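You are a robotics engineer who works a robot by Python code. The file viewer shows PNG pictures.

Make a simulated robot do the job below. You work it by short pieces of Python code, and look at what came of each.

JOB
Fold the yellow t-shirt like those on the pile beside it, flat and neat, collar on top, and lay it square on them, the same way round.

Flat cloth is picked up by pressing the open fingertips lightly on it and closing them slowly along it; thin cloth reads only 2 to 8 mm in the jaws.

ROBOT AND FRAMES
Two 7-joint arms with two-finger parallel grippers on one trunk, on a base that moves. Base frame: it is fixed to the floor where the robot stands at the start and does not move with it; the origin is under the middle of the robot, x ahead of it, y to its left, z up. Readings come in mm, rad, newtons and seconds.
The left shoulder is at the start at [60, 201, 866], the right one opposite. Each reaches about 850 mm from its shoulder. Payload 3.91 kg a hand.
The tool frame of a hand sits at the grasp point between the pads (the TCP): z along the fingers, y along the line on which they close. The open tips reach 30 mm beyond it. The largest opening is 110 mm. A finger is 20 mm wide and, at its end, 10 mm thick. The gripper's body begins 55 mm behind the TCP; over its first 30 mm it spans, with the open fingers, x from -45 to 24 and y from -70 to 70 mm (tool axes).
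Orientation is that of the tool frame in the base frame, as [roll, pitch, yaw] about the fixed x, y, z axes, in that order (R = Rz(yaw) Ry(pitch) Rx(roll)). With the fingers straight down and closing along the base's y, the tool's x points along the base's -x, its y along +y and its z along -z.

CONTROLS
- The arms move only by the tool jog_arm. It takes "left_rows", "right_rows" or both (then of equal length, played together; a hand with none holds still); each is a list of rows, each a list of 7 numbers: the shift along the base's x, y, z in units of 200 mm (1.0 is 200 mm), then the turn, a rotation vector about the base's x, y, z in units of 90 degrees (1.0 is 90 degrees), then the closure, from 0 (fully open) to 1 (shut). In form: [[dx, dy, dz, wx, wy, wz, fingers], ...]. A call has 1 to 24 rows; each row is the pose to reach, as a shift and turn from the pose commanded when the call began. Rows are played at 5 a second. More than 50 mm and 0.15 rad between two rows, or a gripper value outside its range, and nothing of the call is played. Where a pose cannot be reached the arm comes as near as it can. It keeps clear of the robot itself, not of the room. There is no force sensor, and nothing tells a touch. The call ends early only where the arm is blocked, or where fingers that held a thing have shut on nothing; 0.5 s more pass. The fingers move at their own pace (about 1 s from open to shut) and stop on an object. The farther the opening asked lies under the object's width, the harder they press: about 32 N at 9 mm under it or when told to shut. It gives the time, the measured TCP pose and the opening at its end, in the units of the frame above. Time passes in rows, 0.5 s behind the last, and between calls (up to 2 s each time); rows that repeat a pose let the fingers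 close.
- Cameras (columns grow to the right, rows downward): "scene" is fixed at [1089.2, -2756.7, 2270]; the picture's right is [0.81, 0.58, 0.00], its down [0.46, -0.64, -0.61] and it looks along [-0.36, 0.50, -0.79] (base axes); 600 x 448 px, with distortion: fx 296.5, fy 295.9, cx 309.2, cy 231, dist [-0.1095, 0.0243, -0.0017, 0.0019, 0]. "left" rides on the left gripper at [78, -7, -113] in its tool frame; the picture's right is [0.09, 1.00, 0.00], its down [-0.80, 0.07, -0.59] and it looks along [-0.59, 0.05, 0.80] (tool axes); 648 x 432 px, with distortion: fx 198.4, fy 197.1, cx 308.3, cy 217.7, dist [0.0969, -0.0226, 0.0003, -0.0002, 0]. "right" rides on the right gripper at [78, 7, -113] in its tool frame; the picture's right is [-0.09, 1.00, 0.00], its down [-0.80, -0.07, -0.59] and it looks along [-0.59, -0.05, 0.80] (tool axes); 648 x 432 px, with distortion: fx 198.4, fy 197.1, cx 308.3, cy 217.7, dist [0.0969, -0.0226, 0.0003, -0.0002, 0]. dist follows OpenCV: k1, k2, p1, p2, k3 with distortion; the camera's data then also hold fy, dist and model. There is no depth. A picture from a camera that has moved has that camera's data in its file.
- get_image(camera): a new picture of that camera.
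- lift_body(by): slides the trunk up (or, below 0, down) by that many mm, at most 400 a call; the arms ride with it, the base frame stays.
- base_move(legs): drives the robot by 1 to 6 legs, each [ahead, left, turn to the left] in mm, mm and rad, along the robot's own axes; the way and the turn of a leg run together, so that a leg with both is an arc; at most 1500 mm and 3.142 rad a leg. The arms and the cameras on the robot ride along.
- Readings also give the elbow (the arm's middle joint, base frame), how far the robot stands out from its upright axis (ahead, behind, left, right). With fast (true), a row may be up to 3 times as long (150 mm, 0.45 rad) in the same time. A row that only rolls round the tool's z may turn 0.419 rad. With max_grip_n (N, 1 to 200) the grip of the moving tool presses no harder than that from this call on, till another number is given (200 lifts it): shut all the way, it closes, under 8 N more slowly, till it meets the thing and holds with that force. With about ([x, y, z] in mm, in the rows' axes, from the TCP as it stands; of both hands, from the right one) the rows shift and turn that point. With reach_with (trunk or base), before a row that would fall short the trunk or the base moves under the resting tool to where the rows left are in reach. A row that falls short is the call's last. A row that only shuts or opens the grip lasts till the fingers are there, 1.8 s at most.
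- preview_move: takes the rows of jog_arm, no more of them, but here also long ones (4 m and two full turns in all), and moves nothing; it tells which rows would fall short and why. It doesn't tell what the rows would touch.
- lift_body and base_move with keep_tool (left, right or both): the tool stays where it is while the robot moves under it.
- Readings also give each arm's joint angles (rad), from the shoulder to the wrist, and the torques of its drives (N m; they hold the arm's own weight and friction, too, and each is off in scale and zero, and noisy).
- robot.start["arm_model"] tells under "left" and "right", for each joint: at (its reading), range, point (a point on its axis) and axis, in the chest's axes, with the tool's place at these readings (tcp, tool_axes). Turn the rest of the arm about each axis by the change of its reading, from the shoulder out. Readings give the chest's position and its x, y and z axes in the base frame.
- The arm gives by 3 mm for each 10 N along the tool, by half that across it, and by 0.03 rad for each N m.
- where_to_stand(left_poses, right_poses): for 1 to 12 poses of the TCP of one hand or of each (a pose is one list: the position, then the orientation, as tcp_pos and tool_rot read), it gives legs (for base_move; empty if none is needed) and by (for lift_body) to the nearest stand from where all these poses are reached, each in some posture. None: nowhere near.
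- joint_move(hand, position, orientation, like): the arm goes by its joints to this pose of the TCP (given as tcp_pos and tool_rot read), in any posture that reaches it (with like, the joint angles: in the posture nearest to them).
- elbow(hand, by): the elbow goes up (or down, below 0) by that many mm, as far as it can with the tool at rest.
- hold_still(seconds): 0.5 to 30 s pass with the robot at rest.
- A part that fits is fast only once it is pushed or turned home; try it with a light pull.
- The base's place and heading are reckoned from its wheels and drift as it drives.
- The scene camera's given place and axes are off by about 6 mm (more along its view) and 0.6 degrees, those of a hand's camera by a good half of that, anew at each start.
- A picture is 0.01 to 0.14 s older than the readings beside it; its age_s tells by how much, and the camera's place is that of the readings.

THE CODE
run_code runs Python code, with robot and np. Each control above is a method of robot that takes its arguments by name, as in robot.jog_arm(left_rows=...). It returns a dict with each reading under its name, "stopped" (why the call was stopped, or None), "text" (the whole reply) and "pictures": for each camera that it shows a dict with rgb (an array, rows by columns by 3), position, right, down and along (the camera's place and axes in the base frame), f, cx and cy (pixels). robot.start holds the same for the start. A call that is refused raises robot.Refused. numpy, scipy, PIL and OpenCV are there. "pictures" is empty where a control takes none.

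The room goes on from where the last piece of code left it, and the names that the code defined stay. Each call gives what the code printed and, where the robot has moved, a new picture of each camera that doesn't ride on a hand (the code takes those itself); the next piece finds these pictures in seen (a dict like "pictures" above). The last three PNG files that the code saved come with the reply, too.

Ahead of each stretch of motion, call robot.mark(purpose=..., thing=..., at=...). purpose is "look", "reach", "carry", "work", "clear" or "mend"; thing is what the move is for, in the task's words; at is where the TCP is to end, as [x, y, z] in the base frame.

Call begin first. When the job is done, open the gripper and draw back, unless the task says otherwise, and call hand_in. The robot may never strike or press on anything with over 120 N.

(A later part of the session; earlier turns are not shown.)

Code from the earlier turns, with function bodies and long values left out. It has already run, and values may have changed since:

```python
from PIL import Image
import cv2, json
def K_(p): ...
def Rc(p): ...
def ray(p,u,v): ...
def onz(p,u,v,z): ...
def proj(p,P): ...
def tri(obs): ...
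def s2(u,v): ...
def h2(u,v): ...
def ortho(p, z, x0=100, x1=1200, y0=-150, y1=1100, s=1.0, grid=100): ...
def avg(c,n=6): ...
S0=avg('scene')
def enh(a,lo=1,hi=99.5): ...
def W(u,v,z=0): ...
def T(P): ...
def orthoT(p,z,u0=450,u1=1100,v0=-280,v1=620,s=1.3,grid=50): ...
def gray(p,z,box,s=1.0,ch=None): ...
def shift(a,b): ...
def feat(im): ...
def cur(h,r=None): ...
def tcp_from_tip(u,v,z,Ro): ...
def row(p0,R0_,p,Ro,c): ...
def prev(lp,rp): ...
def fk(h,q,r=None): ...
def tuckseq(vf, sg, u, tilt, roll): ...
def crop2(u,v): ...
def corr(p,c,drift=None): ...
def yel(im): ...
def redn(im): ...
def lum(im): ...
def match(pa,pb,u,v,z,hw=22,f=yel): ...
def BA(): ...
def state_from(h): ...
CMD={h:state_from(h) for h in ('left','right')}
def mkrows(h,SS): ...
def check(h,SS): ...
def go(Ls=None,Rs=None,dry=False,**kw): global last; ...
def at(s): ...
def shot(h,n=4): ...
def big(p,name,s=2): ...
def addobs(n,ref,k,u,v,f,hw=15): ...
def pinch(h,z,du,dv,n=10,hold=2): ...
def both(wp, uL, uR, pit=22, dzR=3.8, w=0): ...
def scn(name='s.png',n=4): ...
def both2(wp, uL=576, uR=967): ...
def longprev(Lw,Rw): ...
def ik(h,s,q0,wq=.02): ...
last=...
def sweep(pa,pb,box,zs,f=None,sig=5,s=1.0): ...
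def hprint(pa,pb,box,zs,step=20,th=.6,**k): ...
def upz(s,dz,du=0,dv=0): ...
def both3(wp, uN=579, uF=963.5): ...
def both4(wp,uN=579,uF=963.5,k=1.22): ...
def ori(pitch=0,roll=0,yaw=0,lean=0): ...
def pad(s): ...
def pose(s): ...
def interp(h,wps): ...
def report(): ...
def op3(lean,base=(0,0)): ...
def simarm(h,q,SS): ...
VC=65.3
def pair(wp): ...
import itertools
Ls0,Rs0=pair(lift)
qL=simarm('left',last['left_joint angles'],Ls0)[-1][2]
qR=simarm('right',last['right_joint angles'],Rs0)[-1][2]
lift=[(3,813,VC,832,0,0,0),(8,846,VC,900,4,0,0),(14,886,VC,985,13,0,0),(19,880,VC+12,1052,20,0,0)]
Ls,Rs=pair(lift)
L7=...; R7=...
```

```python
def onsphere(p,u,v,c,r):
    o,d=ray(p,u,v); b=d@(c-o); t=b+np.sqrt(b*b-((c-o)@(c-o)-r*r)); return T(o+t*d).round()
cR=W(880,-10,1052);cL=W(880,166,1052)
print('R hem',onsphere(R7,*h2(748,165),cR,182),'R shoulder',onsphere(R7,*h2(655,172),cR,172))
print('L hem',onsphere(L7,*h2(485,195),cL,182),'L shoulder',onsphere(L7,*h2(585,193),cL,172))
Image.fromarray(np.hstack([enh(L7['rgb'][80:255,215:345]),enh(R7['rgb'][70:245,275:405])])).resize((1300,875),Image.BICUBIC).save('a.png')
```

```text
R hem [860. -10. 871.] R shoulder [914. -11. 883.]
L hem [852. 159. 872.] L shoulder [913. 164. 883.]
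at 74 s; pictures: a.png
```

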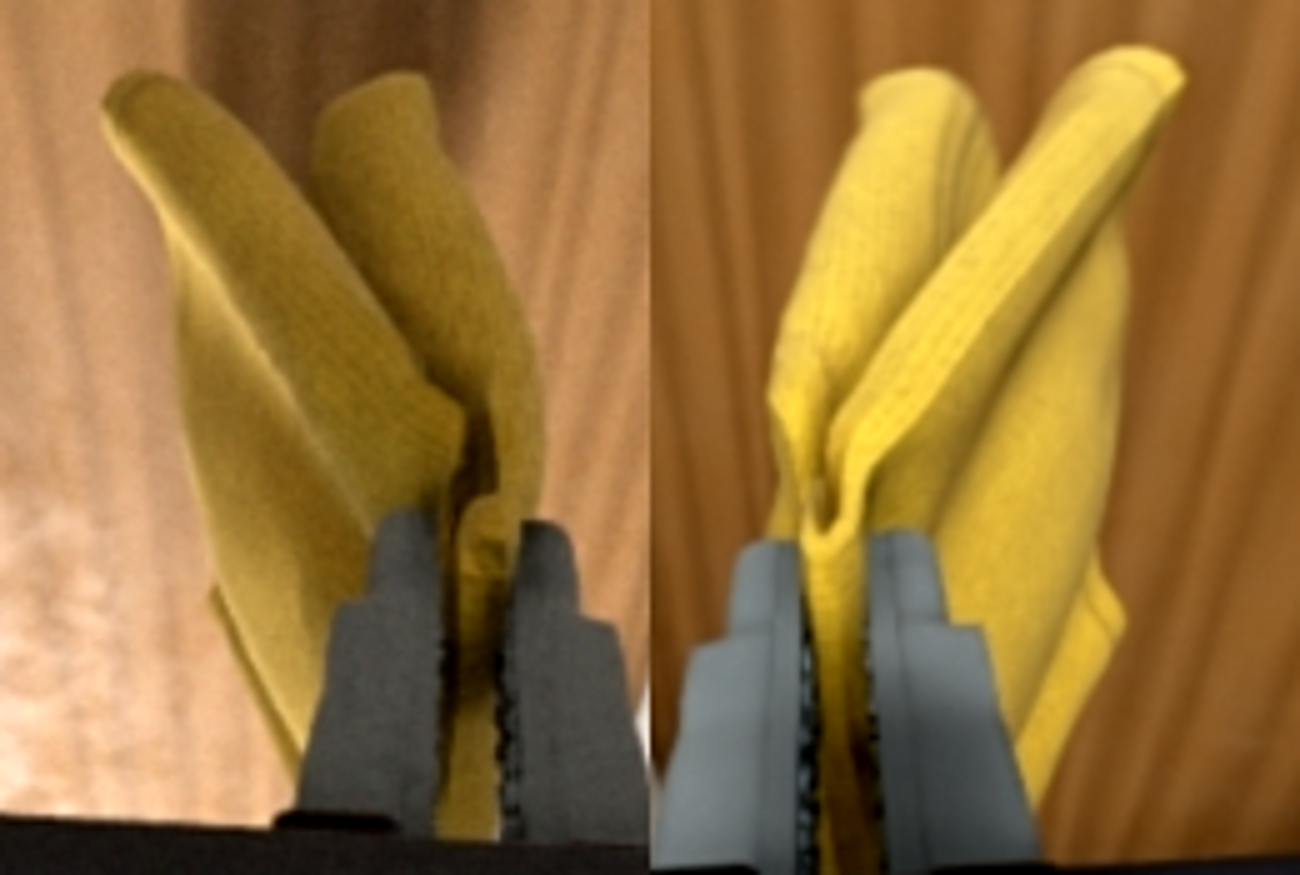

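```python
robot.mark(purpose="carry",thing="yellow t-shirt",at=at([752,409,1050,8,0,-89,0,24]))
before={h:T(cur(h)[0]) for h in CMD}; h0=last['robot x, y, heading']
last=robot.base_move(legs=[[-100,0,0]]); print(last['robot x, y, heading'],h0,last['stopped'])
for h in CMD:
    d=T(cur(h)[0])-before[h]; print(h,d.round(1)); CMD[h][:2]+=d[:2]; CMD[h][5]+=np.rad2deg(last['robot x, y, heading'][2]-h0[2])
Ls,Rs=pair([(7,770,215,1054,22,.6,0),(14,754,345,1050,24,1.2,0)])
if go(Ls,Rs):
    L8,R8=shot('left'),shot('right'); box=(470,830,190,500)
    Image.fromarray(np.hstack([orthoT(p,836,*box,s=2,grid=20) for p in (L8,R8)])).save('a.png');big(R8,'b.png');scn(); print(last['stands out'])
```

```text
[106.7, 140.1, 0.393] [196.4, 171.9, 0.387] None
left [-101.2    0.8    0.8]
right [-100.6    0.8    0.3]
{'left': (np.float64(26.0), 0.007), 'right': (np.float64(26.0), 0.007)} every row is in reach
left tip [ 753.4  408.5 1050.5] err [ 0.7 -0.5  0.5] 0.5 deg; open 8.4 elbow [ 347.  485. 1283.] q [ 0.66  0.54  0.81  1.29 -0.65  1.08 -1.46]
right tip [ 756.   280.7 1051. ] err [-1.  -0.8  2.3] 0.4 deg; open 7.0 elbow [ 472.   -0. 1222.] q [-0.57  1.19  0.62  0.63 -1.04  1.34 -0.68]
t 79.9 stopped None chest z 1046.2 
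[620.0, 290.0, 480.0, 300.0]
at 80 s; pictures: scene, a.png, b.png, s.png
```

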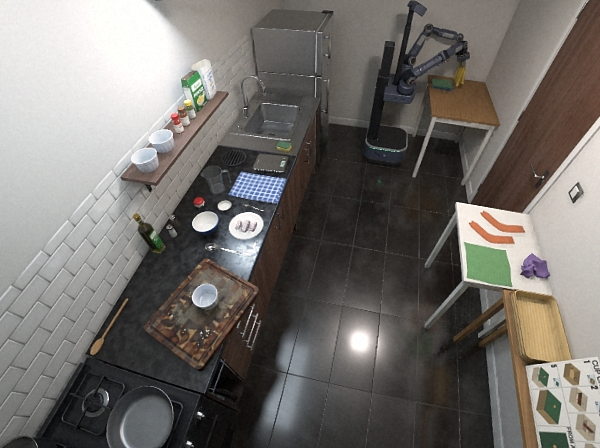

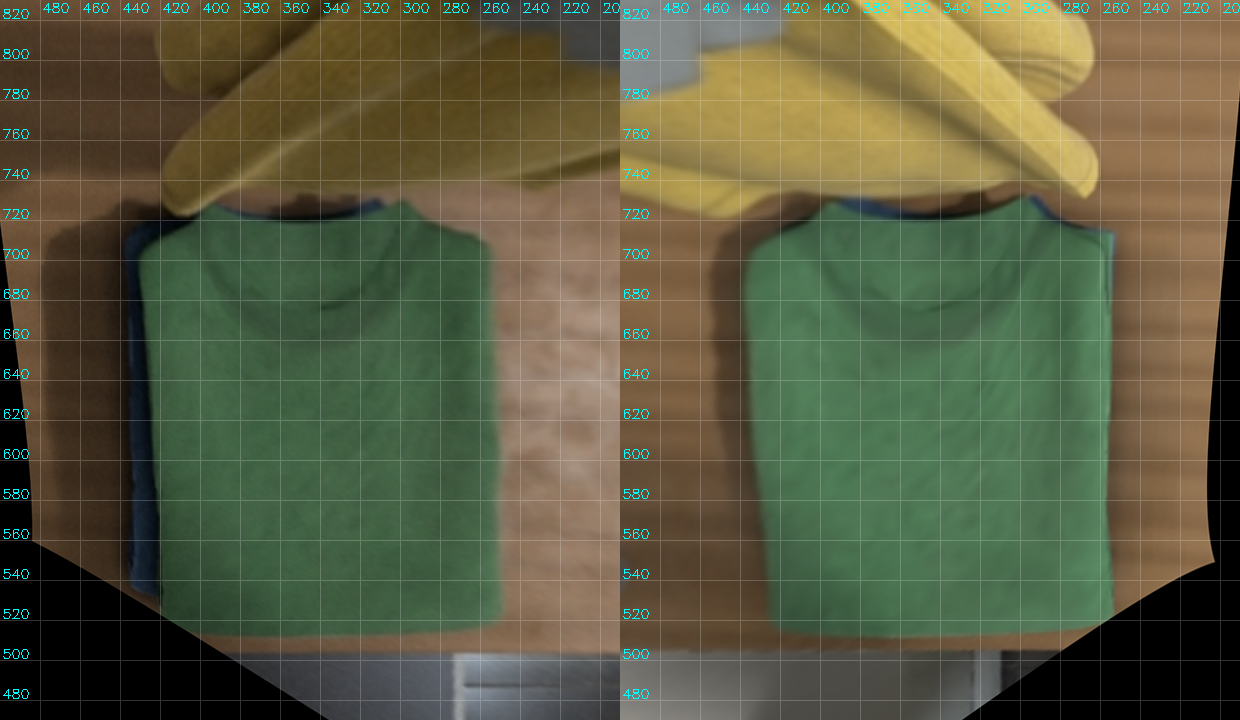

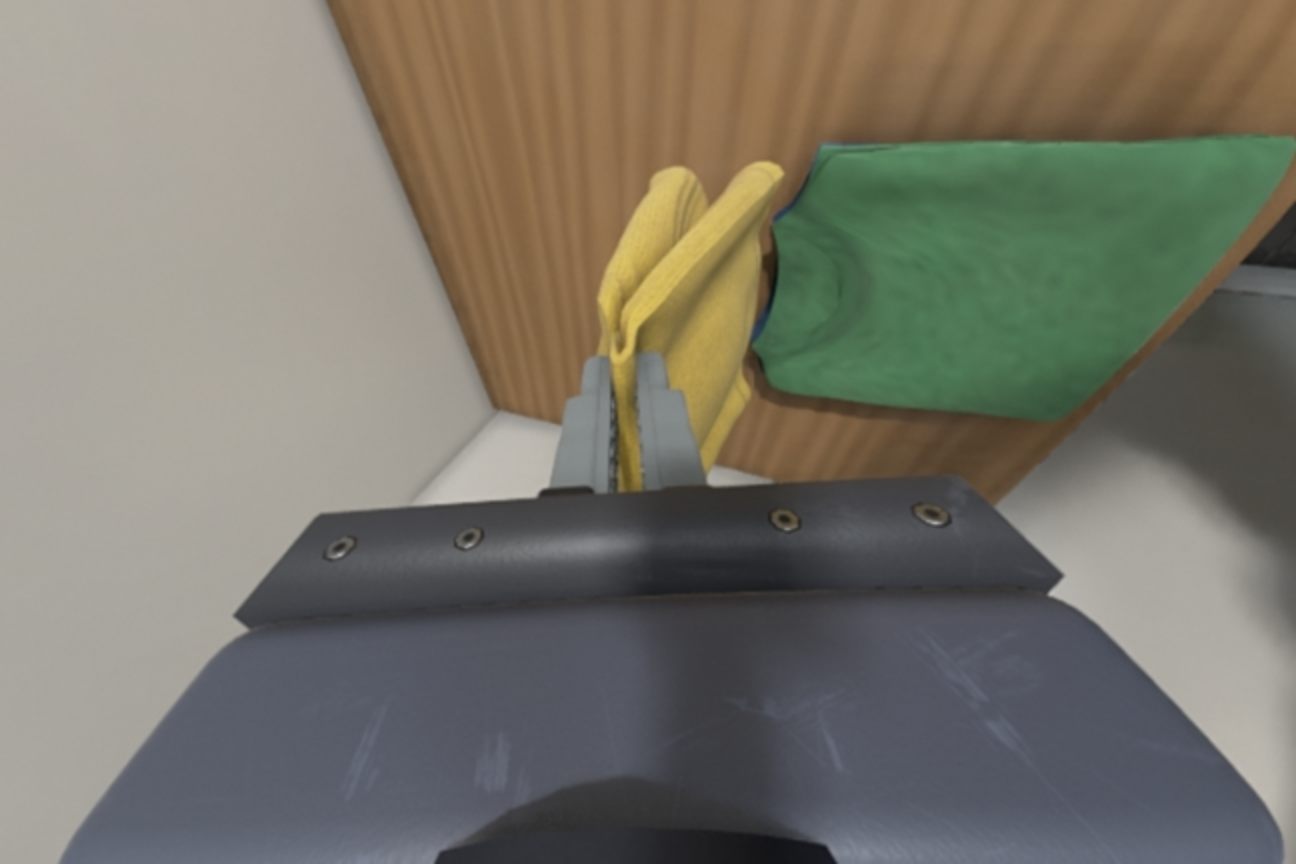

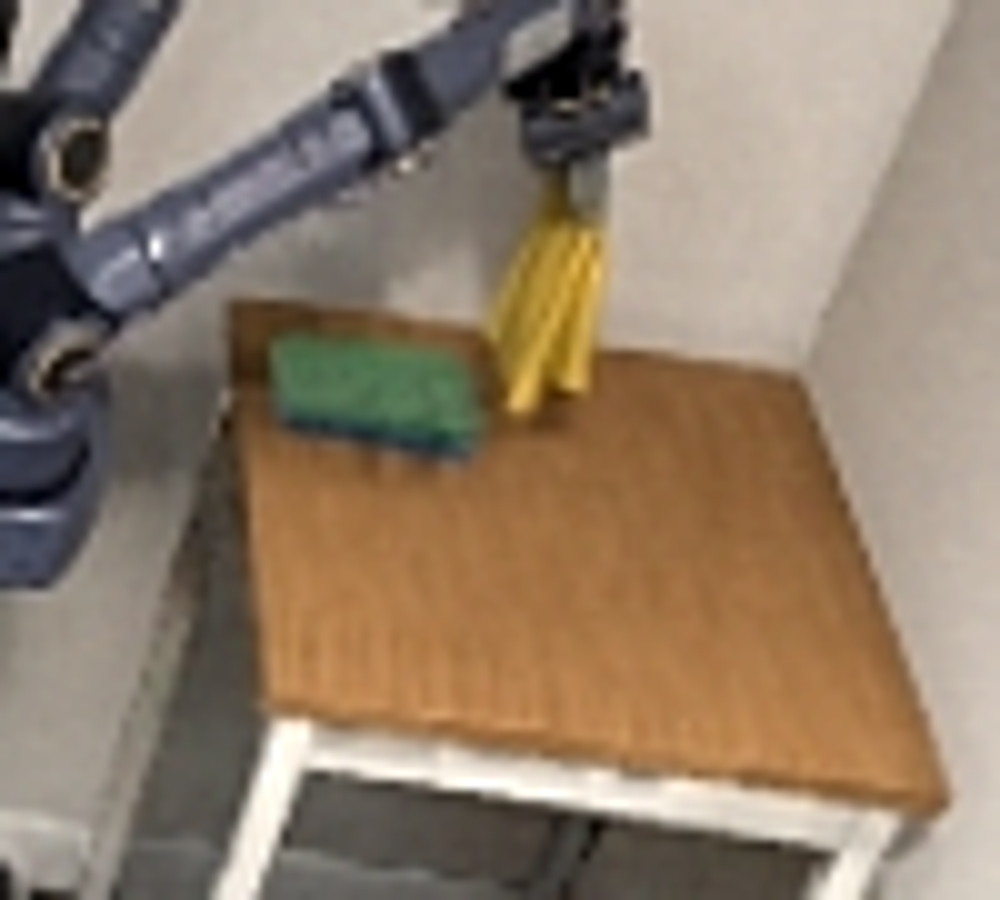

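```python
lay=[(3,741,345.5,1026,24,2,0),(7,698,344.5,1001,24,2,0),(12,638,342,950,23,2,0),(17,577,339.5,893,22,2,0),(21,543,338,858,22,2,0)]
Ls,Rs=pair(lay)
o=simarm('left',last['left_joint angles'],Ls); print([int(x[0][1]) for x in o], o[-1][2].round(2))
robot.mark(purpose="carry",thing="yellow t-shirt",at=at(Ls[-1]))
if go(Ls,Rs):
    L9,R9=shot('left'),shot('right'); big(L9,'a.png');big(R9,'b.png');scn(); print(last['stands out'])
```

```text
[487, 489, 491, 491, 491, 490, 489, 488, 487, 486, 485, 484, 483, 482, 482, 482, 482, 483, 484, 484, 485] [ 1.08  0.32  0.66  2.24 -0.74  0.27 -1.43]
{'left': (np.float64(17.4), 0.007), 'right': (np.float64(17.4), 0.007)} every row is in reach
left tip [541.6 401.6 858.8] err [ 0.9 -0.4  0.8] 0.7 deg; open 8.4 elbow [ 260.  482. 1317.] q [ 1.07  0.31  0.66  2.24 -0.74  0.28 -1.43]
right tip [545.7 273.7 858.3] err [-1.1 -0.9  1.6] 0.3 deg; open 7.0 elbow [ 452.  -16. 1256.] q [-0.6   1.07  0.48  1.68 -1.31  0.86  0.24]
t 85.3 stopped None chest z 1045.6 
[420.0, 290.0, 470.0, 300.0]
at 86 s; pictures: scene, a.png, b.png, s.png
```

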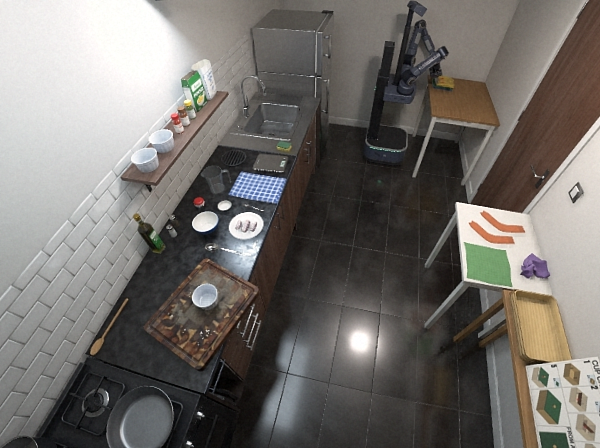

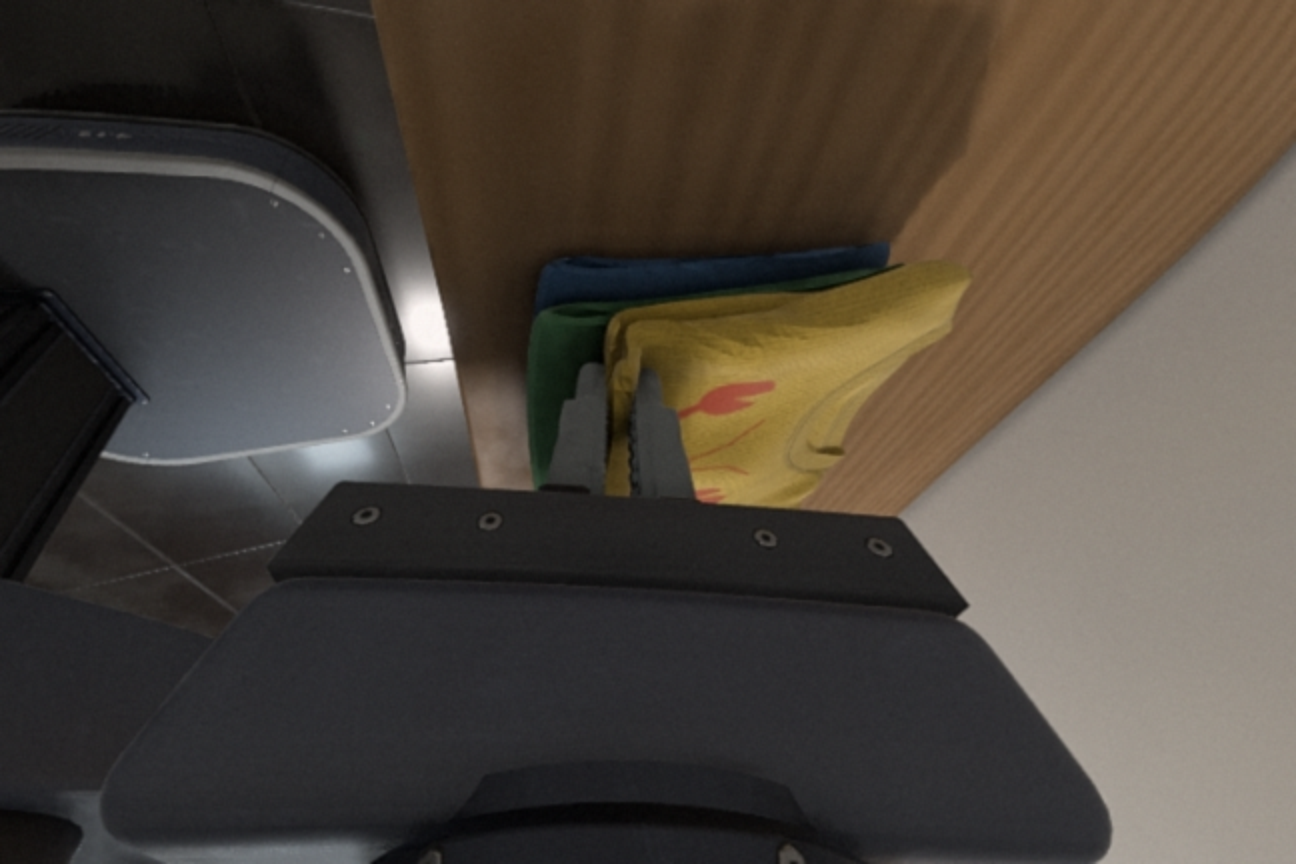

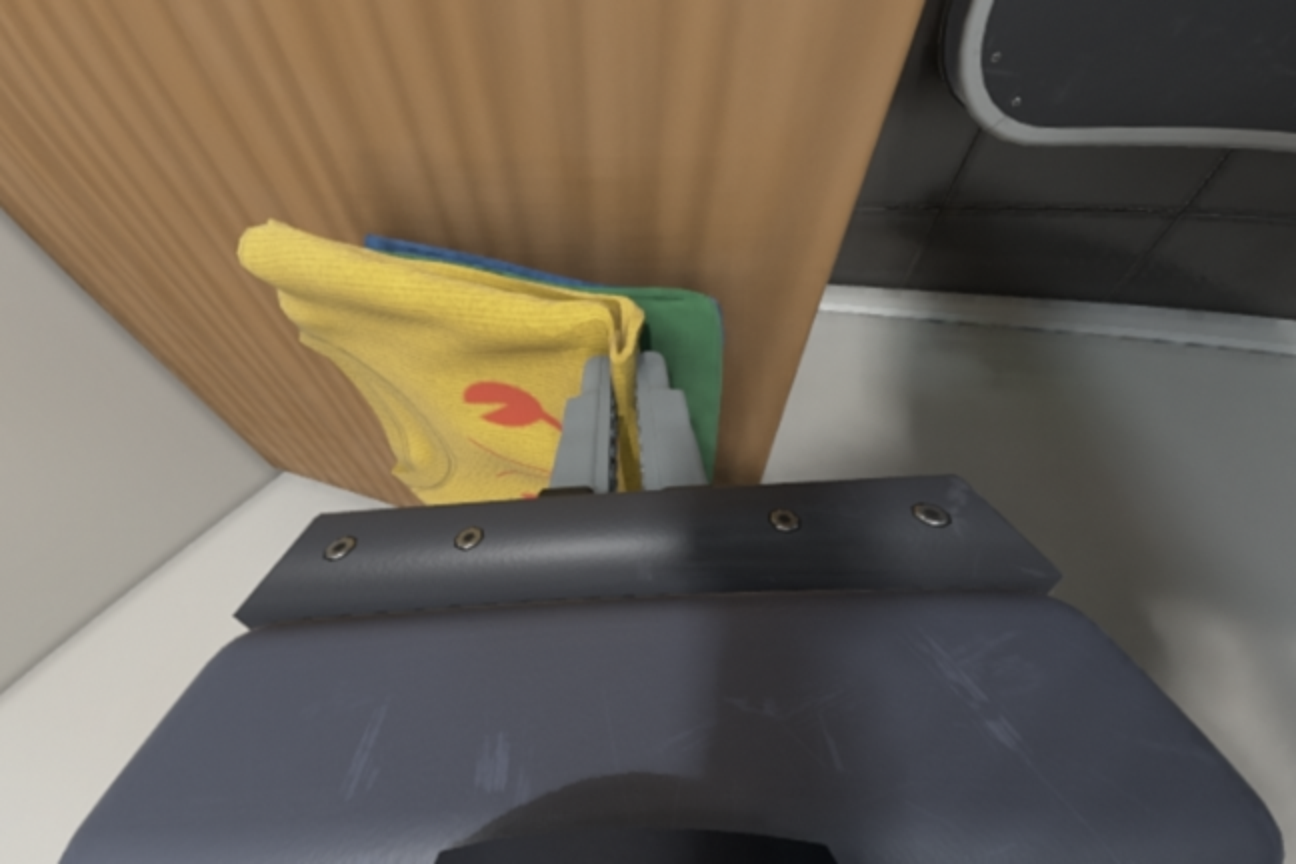

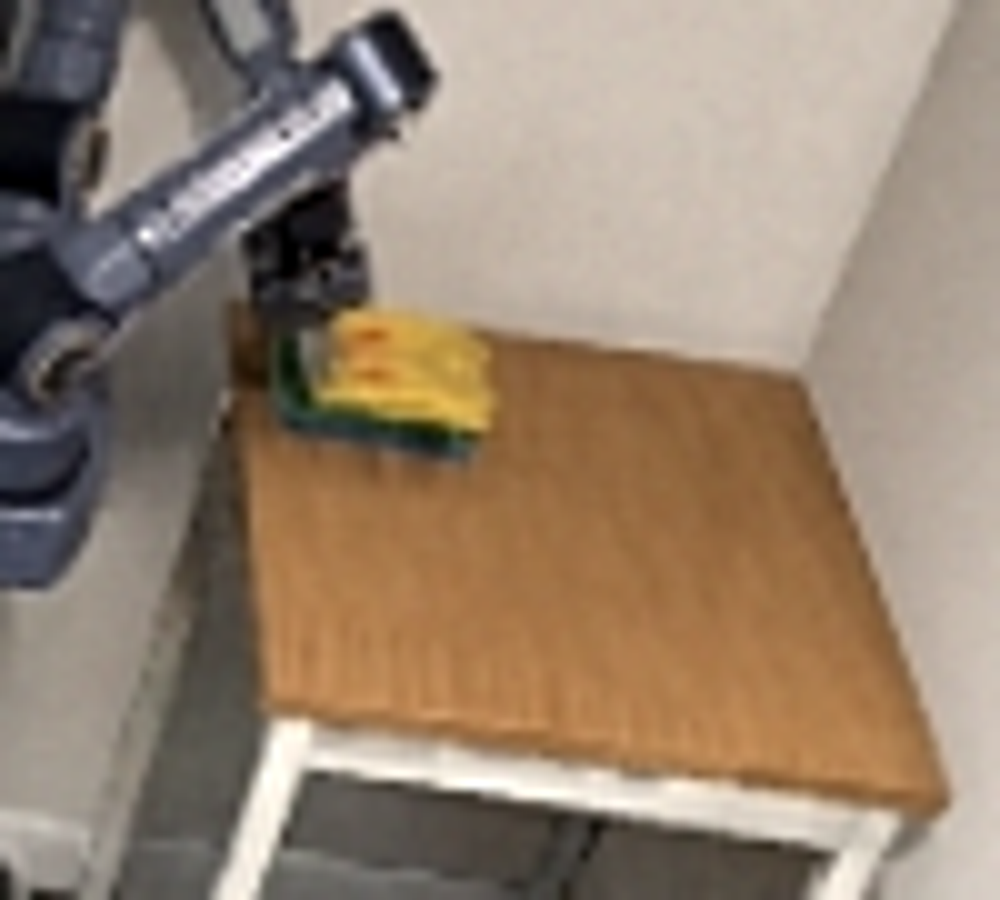

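```python
L9,R9=shot('left',8),shot('right',8); box=(490,780,220,470)
Image.fromarray(np.vstack([np.hstack([orthoT(p,z,*box,s=2.2,grid=20) for p in (L9,R9)]) for z in (850,865)])).save('a.png')
Image.fromarray(np.vstack([enh(L9['rgb'][110:260,250:500]),enh(R9['rgb'][100:250,110:360])])).resize((1125,1350),Image.BICUBIC).save('b.png')
hprint(L9,R9,(550,760,250,440),np.arange(830,895,1.),step=14,th=.5,sig=6)
```

```text
433  419  405  391  377  363  349  335  321  307  293  279  265  251
 753  854  837  869  868  868  868  870  872  872  874  874  835  861  861
 739  860  859  872  871  872  871  873  876  878  879  878  834  864  864
 725    .    .  865  876  849  848  874  859    .    .  843  845  845    .
 711    .    .  866  879  879  879  866  858    .  849  874  861  855  854
 697  859    .    .    .  882  883  882  881  881  880  857  862    .  839
 683  856    .  863  863    .    .    .    .  851  859  858  873  863  840
 669    .  844  857  874  861  859    .    .    .  860  859  860  860    .
 655    .  889    .  874  860  860    .  864  862    .    .  857  858  834
 641  887    .    .    .    .    .    .    .    .    .    .  854  854  841
 627  883  882    .    .    .  861    .  868  867    .    .    .    .    .
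 613  888  878    .    .    .    .    .  847    .    .    .    .    .  894
 599  894    .    .    .    .    .    .    .    .    .    .    .    .    .
 585  887    .  870    .  852    .    .    .    .  859    .    .    .    .
 571  859    .  869  830  831    .  830    .    .    .    .    .    .    .
 557  880  881  887    .    .    .  855    .    .    .    .    .  889    .
at 86 s; pictures: a.png, b.png
```

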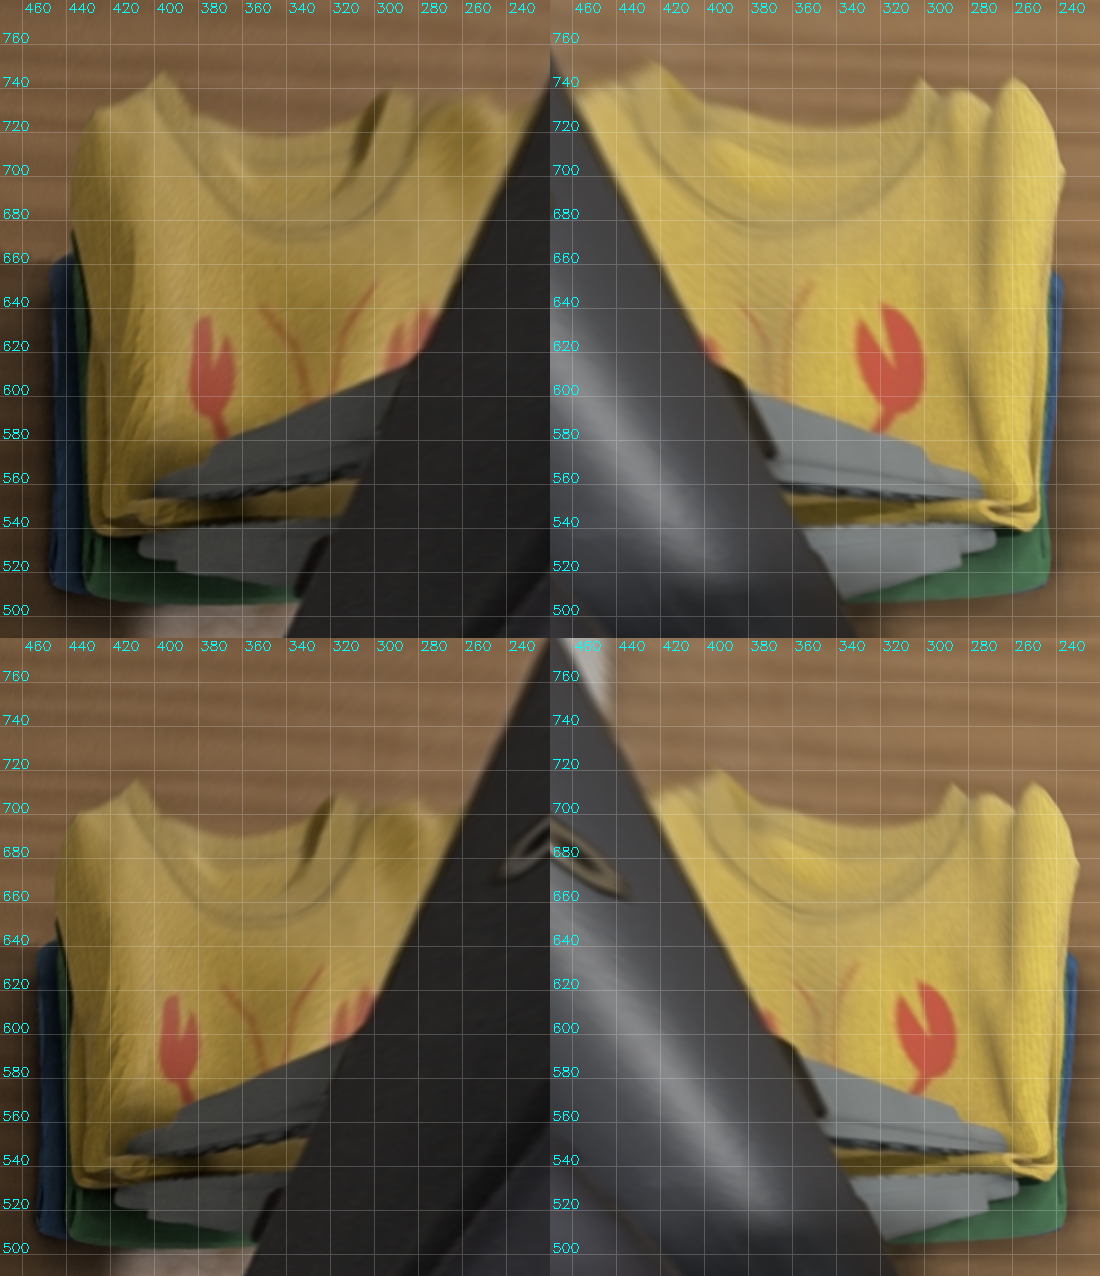

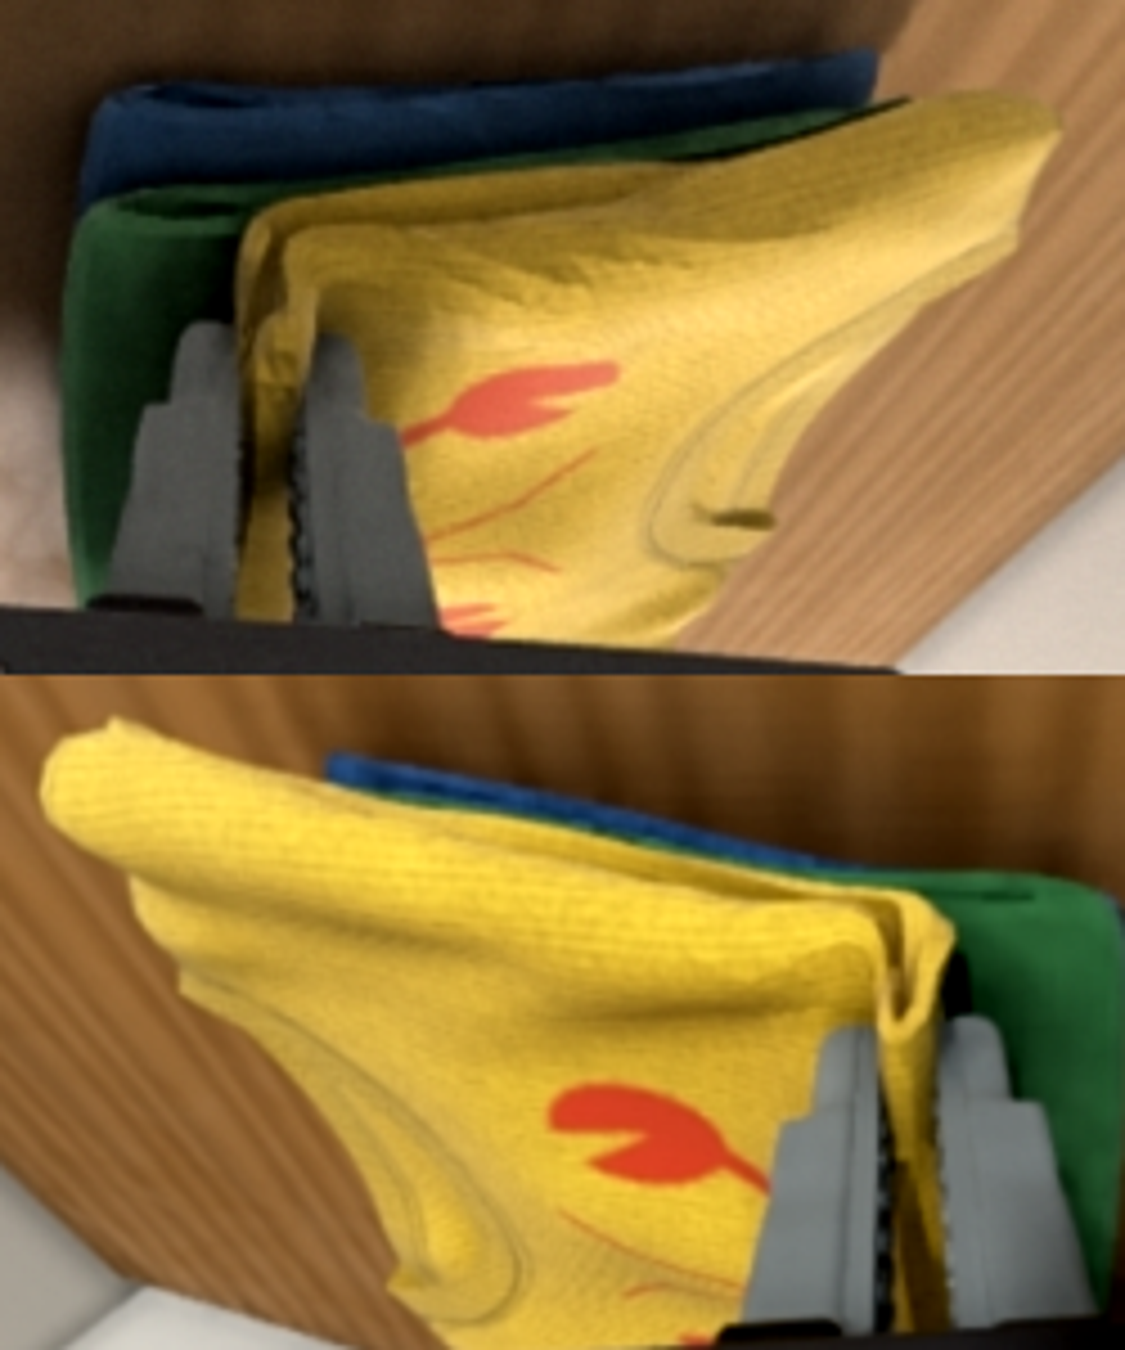

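```python
def rel(h,steps):
    s0=CMD[h].copy(); w=[]
    for n,du,dv,dz,le,op in steps:
        s=s0.copy(); s[0]+=du; s[1]+=dv; s[2]+=dz; s[7]=le; s[6]=op; w.append((n,s))
    return interp(h,w)
Ls=rel('left',[(2,-1,0,1,22,25),(4,-5,0,3,22,27),(8,-33,0,13,20,29),(11,-32,3,62,16,45),(17,25,12,170,8,70)])
Rs=rel('right',[(2,-1,0,1,22,25),(4,-5,0,3,22,27),(8,-33,0,13,20,29),(11,-32,-4,62,16,45),(17,25,-40,170,8,70)])
o=simarm('left',last['left_joint angles'],Ls); print([int(x[0][1]) for x in o], min(x[2][5] for x in o))
robot.mark(purpose="clear",thing="yellow t-shirt",at=at(Ls[-1]))
if go(Ls,Rs):
    L10,R10=shot('left',8),shot('right',8); box=(470,780,200,480)
    Image.fromarray(np.hstack([orthoT(p,859,*box,s=2.2,grid=20) for p in (L10,R10)])).save('a.png');big(R10,'b.png');scn(); print(last['stands out'])
```

```text
[484, 484, 483, 482, 480, 476, 472, 468, 460, 444, 425, 411, 410, 421, 438, 451, 456] 0.27771746678473125
{'left': (np.float64(28.0), 0.03), 'right': (np.float64(29.1), 0.03)} every row is in reach
left tip [ 566.8  414.  1028.6] err [1.1 0.  0.6] 0.6 deg; open 68.9 elbow [ 230.  453. 1339.] q [ 1.24  0.18  1.14  1.75 -0.39  1.17 -1.57]
right tip [ 570.8  233.4 1028.1] err [-1.1 -1.1  1.4] 0.2 deg; open 68.4 elbow [ 447.  -98. 1284.] q [-0.4   0.87  0.78  1.36 -0.83  1.32 -0.33]
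t 94.6 stopped None chest z 1045.7 
[470.0, 290.0, 450.0, 290.0]
at 95 s; pictures: scene, a.png, b.png, s.png
```

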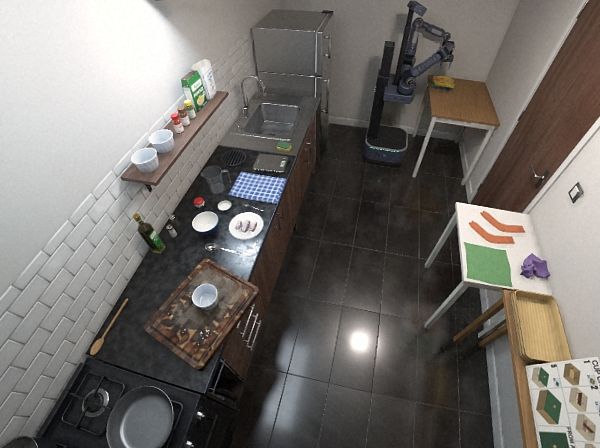

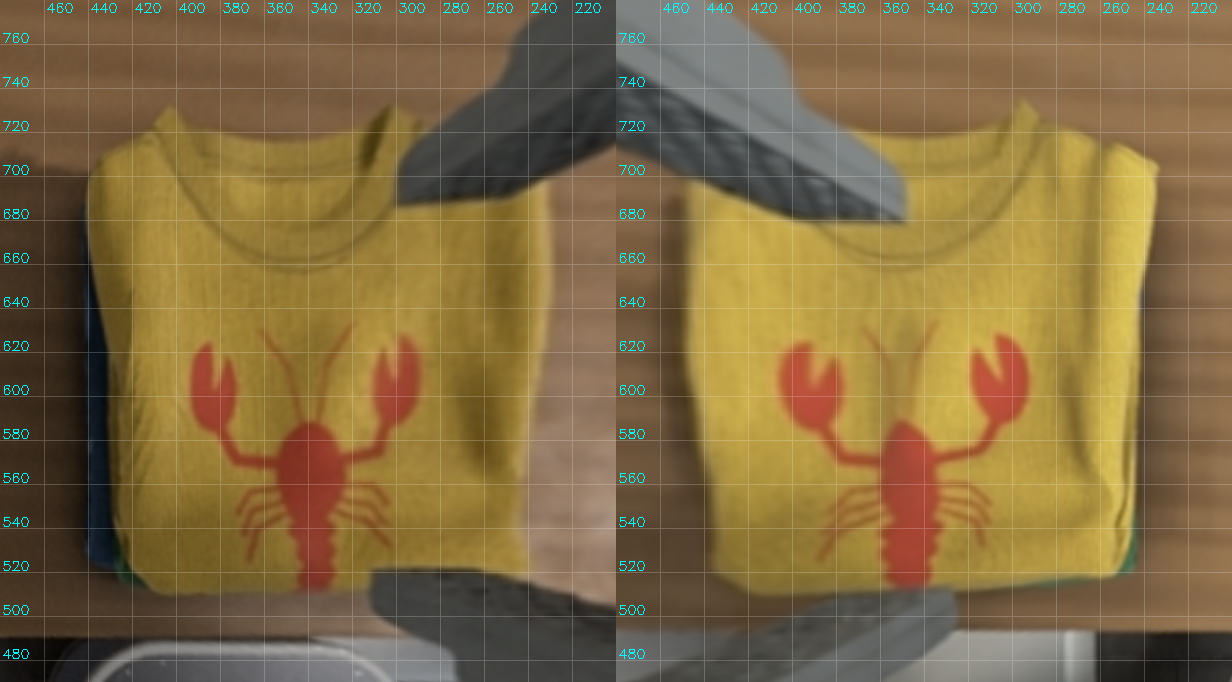

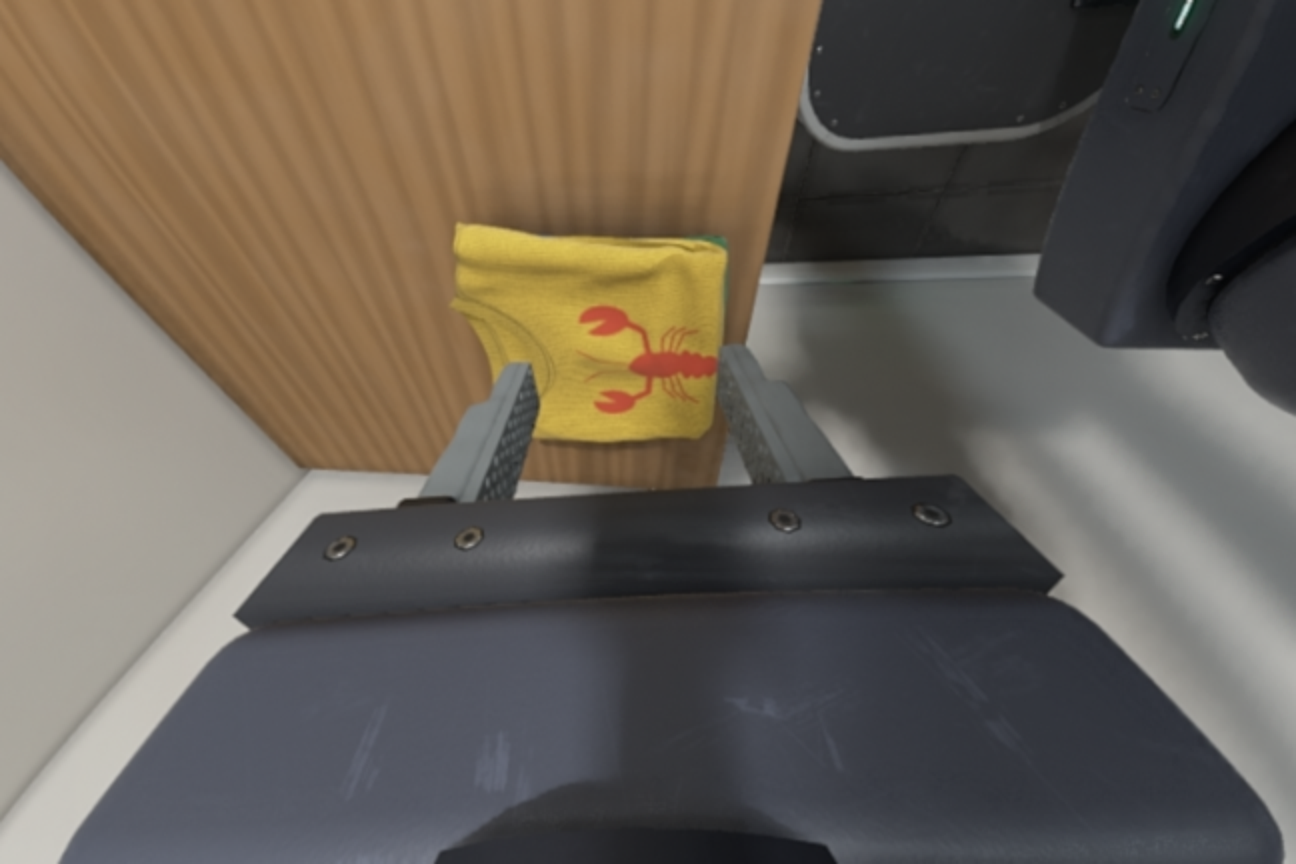

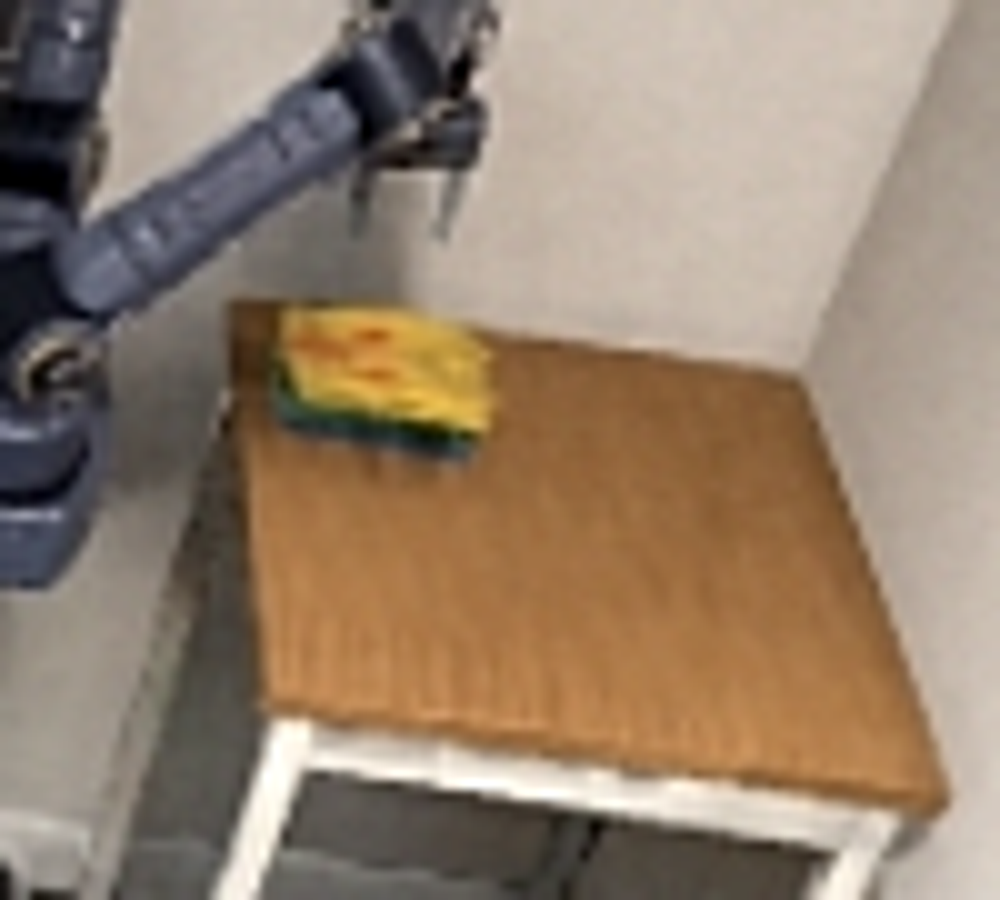

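```python
hprint(L10,R10,(505,740,235,445),np.arange(835,895,1.),step=14,th=.55,sig=6)
Image.fromarray(np.hstack([enh(L10['rgb'][90:240,235:415]),enh(R10['rgb'][90:240,205:385])])).resize((1440,600),Image.BICUBIC).save('a.png')
# pile's old outline drawn over the present picture
green=[(512,421),(514,253),(708,256),(730,299),(721,345),(730,397),(704,433)]
ims=[]
for p in (L10,R10):
    im=orthoT(p,854,470,780,200,480,s=2.2,grid=20)
    cv2.polylines(im,[np.array([[(480-v)*2.2,(780-u)*2.2] for u,v in green],np.int32)],True,(0,255,255),1); ims.append(im)
Image.fromarray(np.hstack(ims)).save('b.png')
Sn=avg('scene',8); Image.fromarray(np.hstack([S0['rgb'][68:100,422:462],Sn['rgb'][68:100,422:462]])).resize((1280,512),Image.BICUBIC).save('c.png')
```

```text
438  424  410  396  382  368  354  340  326  312  298  284  270  256  242
 733  858    .    .    .  847  846  837    .    .  855  840    .    .    .    .
 719    .    .    .    .    .  847  837  858  854  855  856    .    .    .    .
 705    .    .    .    .    .    .  837  862    .  842  858    .    .    .    .
 691    .    .    .    .    .    .    .  863  854  842    .    .    .    .  893
 677  863    .    .    .    .    .    .    .    .  861    .    .    .    .  841
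 663  865    .    .    .  862  861    .  864  864  863    .    .  867  887  842
 649  868    .    .    .    .    .    .  868    .    .    .    .  869  871  868
 635  870  869    .    .  864    .    .    .  870    .  865    .  870  871  868
 621  872  871    .  867  865  863  863  870  870  866  865  863  870  887  867
 607  872  871  869  868  864  863  865  869    .  865  863  862  869    .  865
 593  870  869    .  867  863  863  867  868    .  862  862  862  865  867  864
 579  869  869    .  865  863  863  864  867  867  863  862  864  865  868  841
 565    .  867    .    .  863  863  864  867  868  865  864  866  866  868    .
 551  866  865  865  867  867  866  865  864  863  864  864  867  867    .    .
 537  866  866    .    .    .    .  868    .  862  864    .    .  871    .    .
 523    .  870  868  866  874    .  869    .  865    .    .    .    .  869    .
 509    .  870  867  853  835  846    .    .    .    .    .    .  875    .    .
at 95 s; pictures: a.png, b.png, c.png
```

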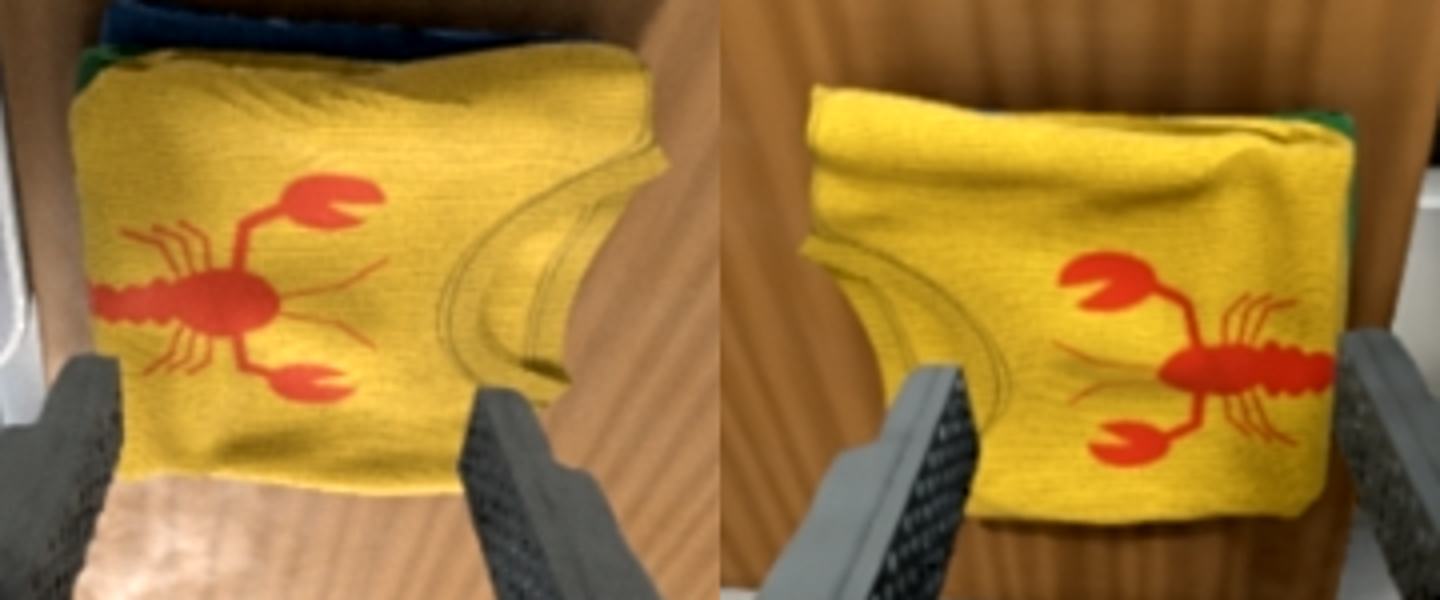

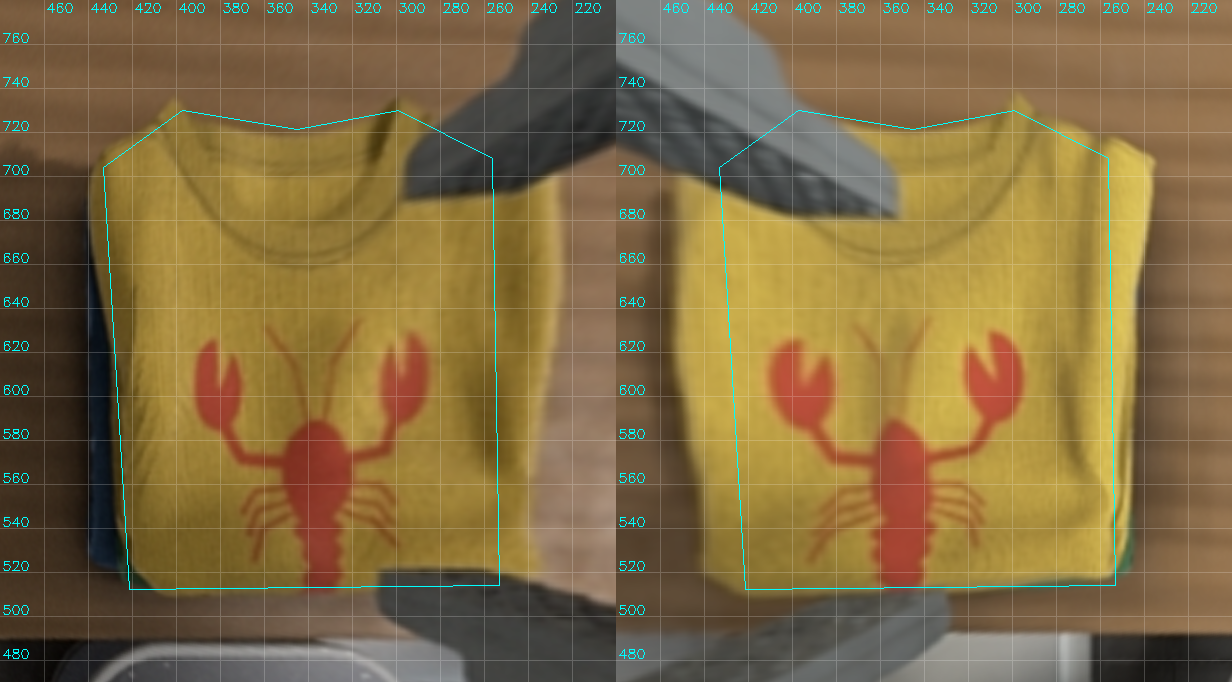

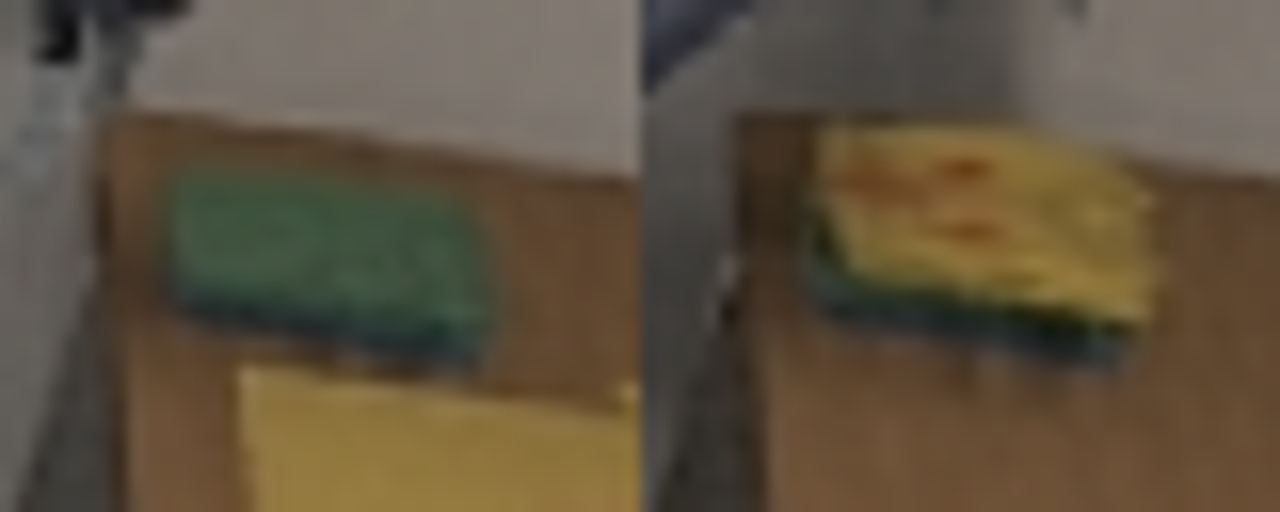

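Request:
hand_in()

```text
Handed in.
```

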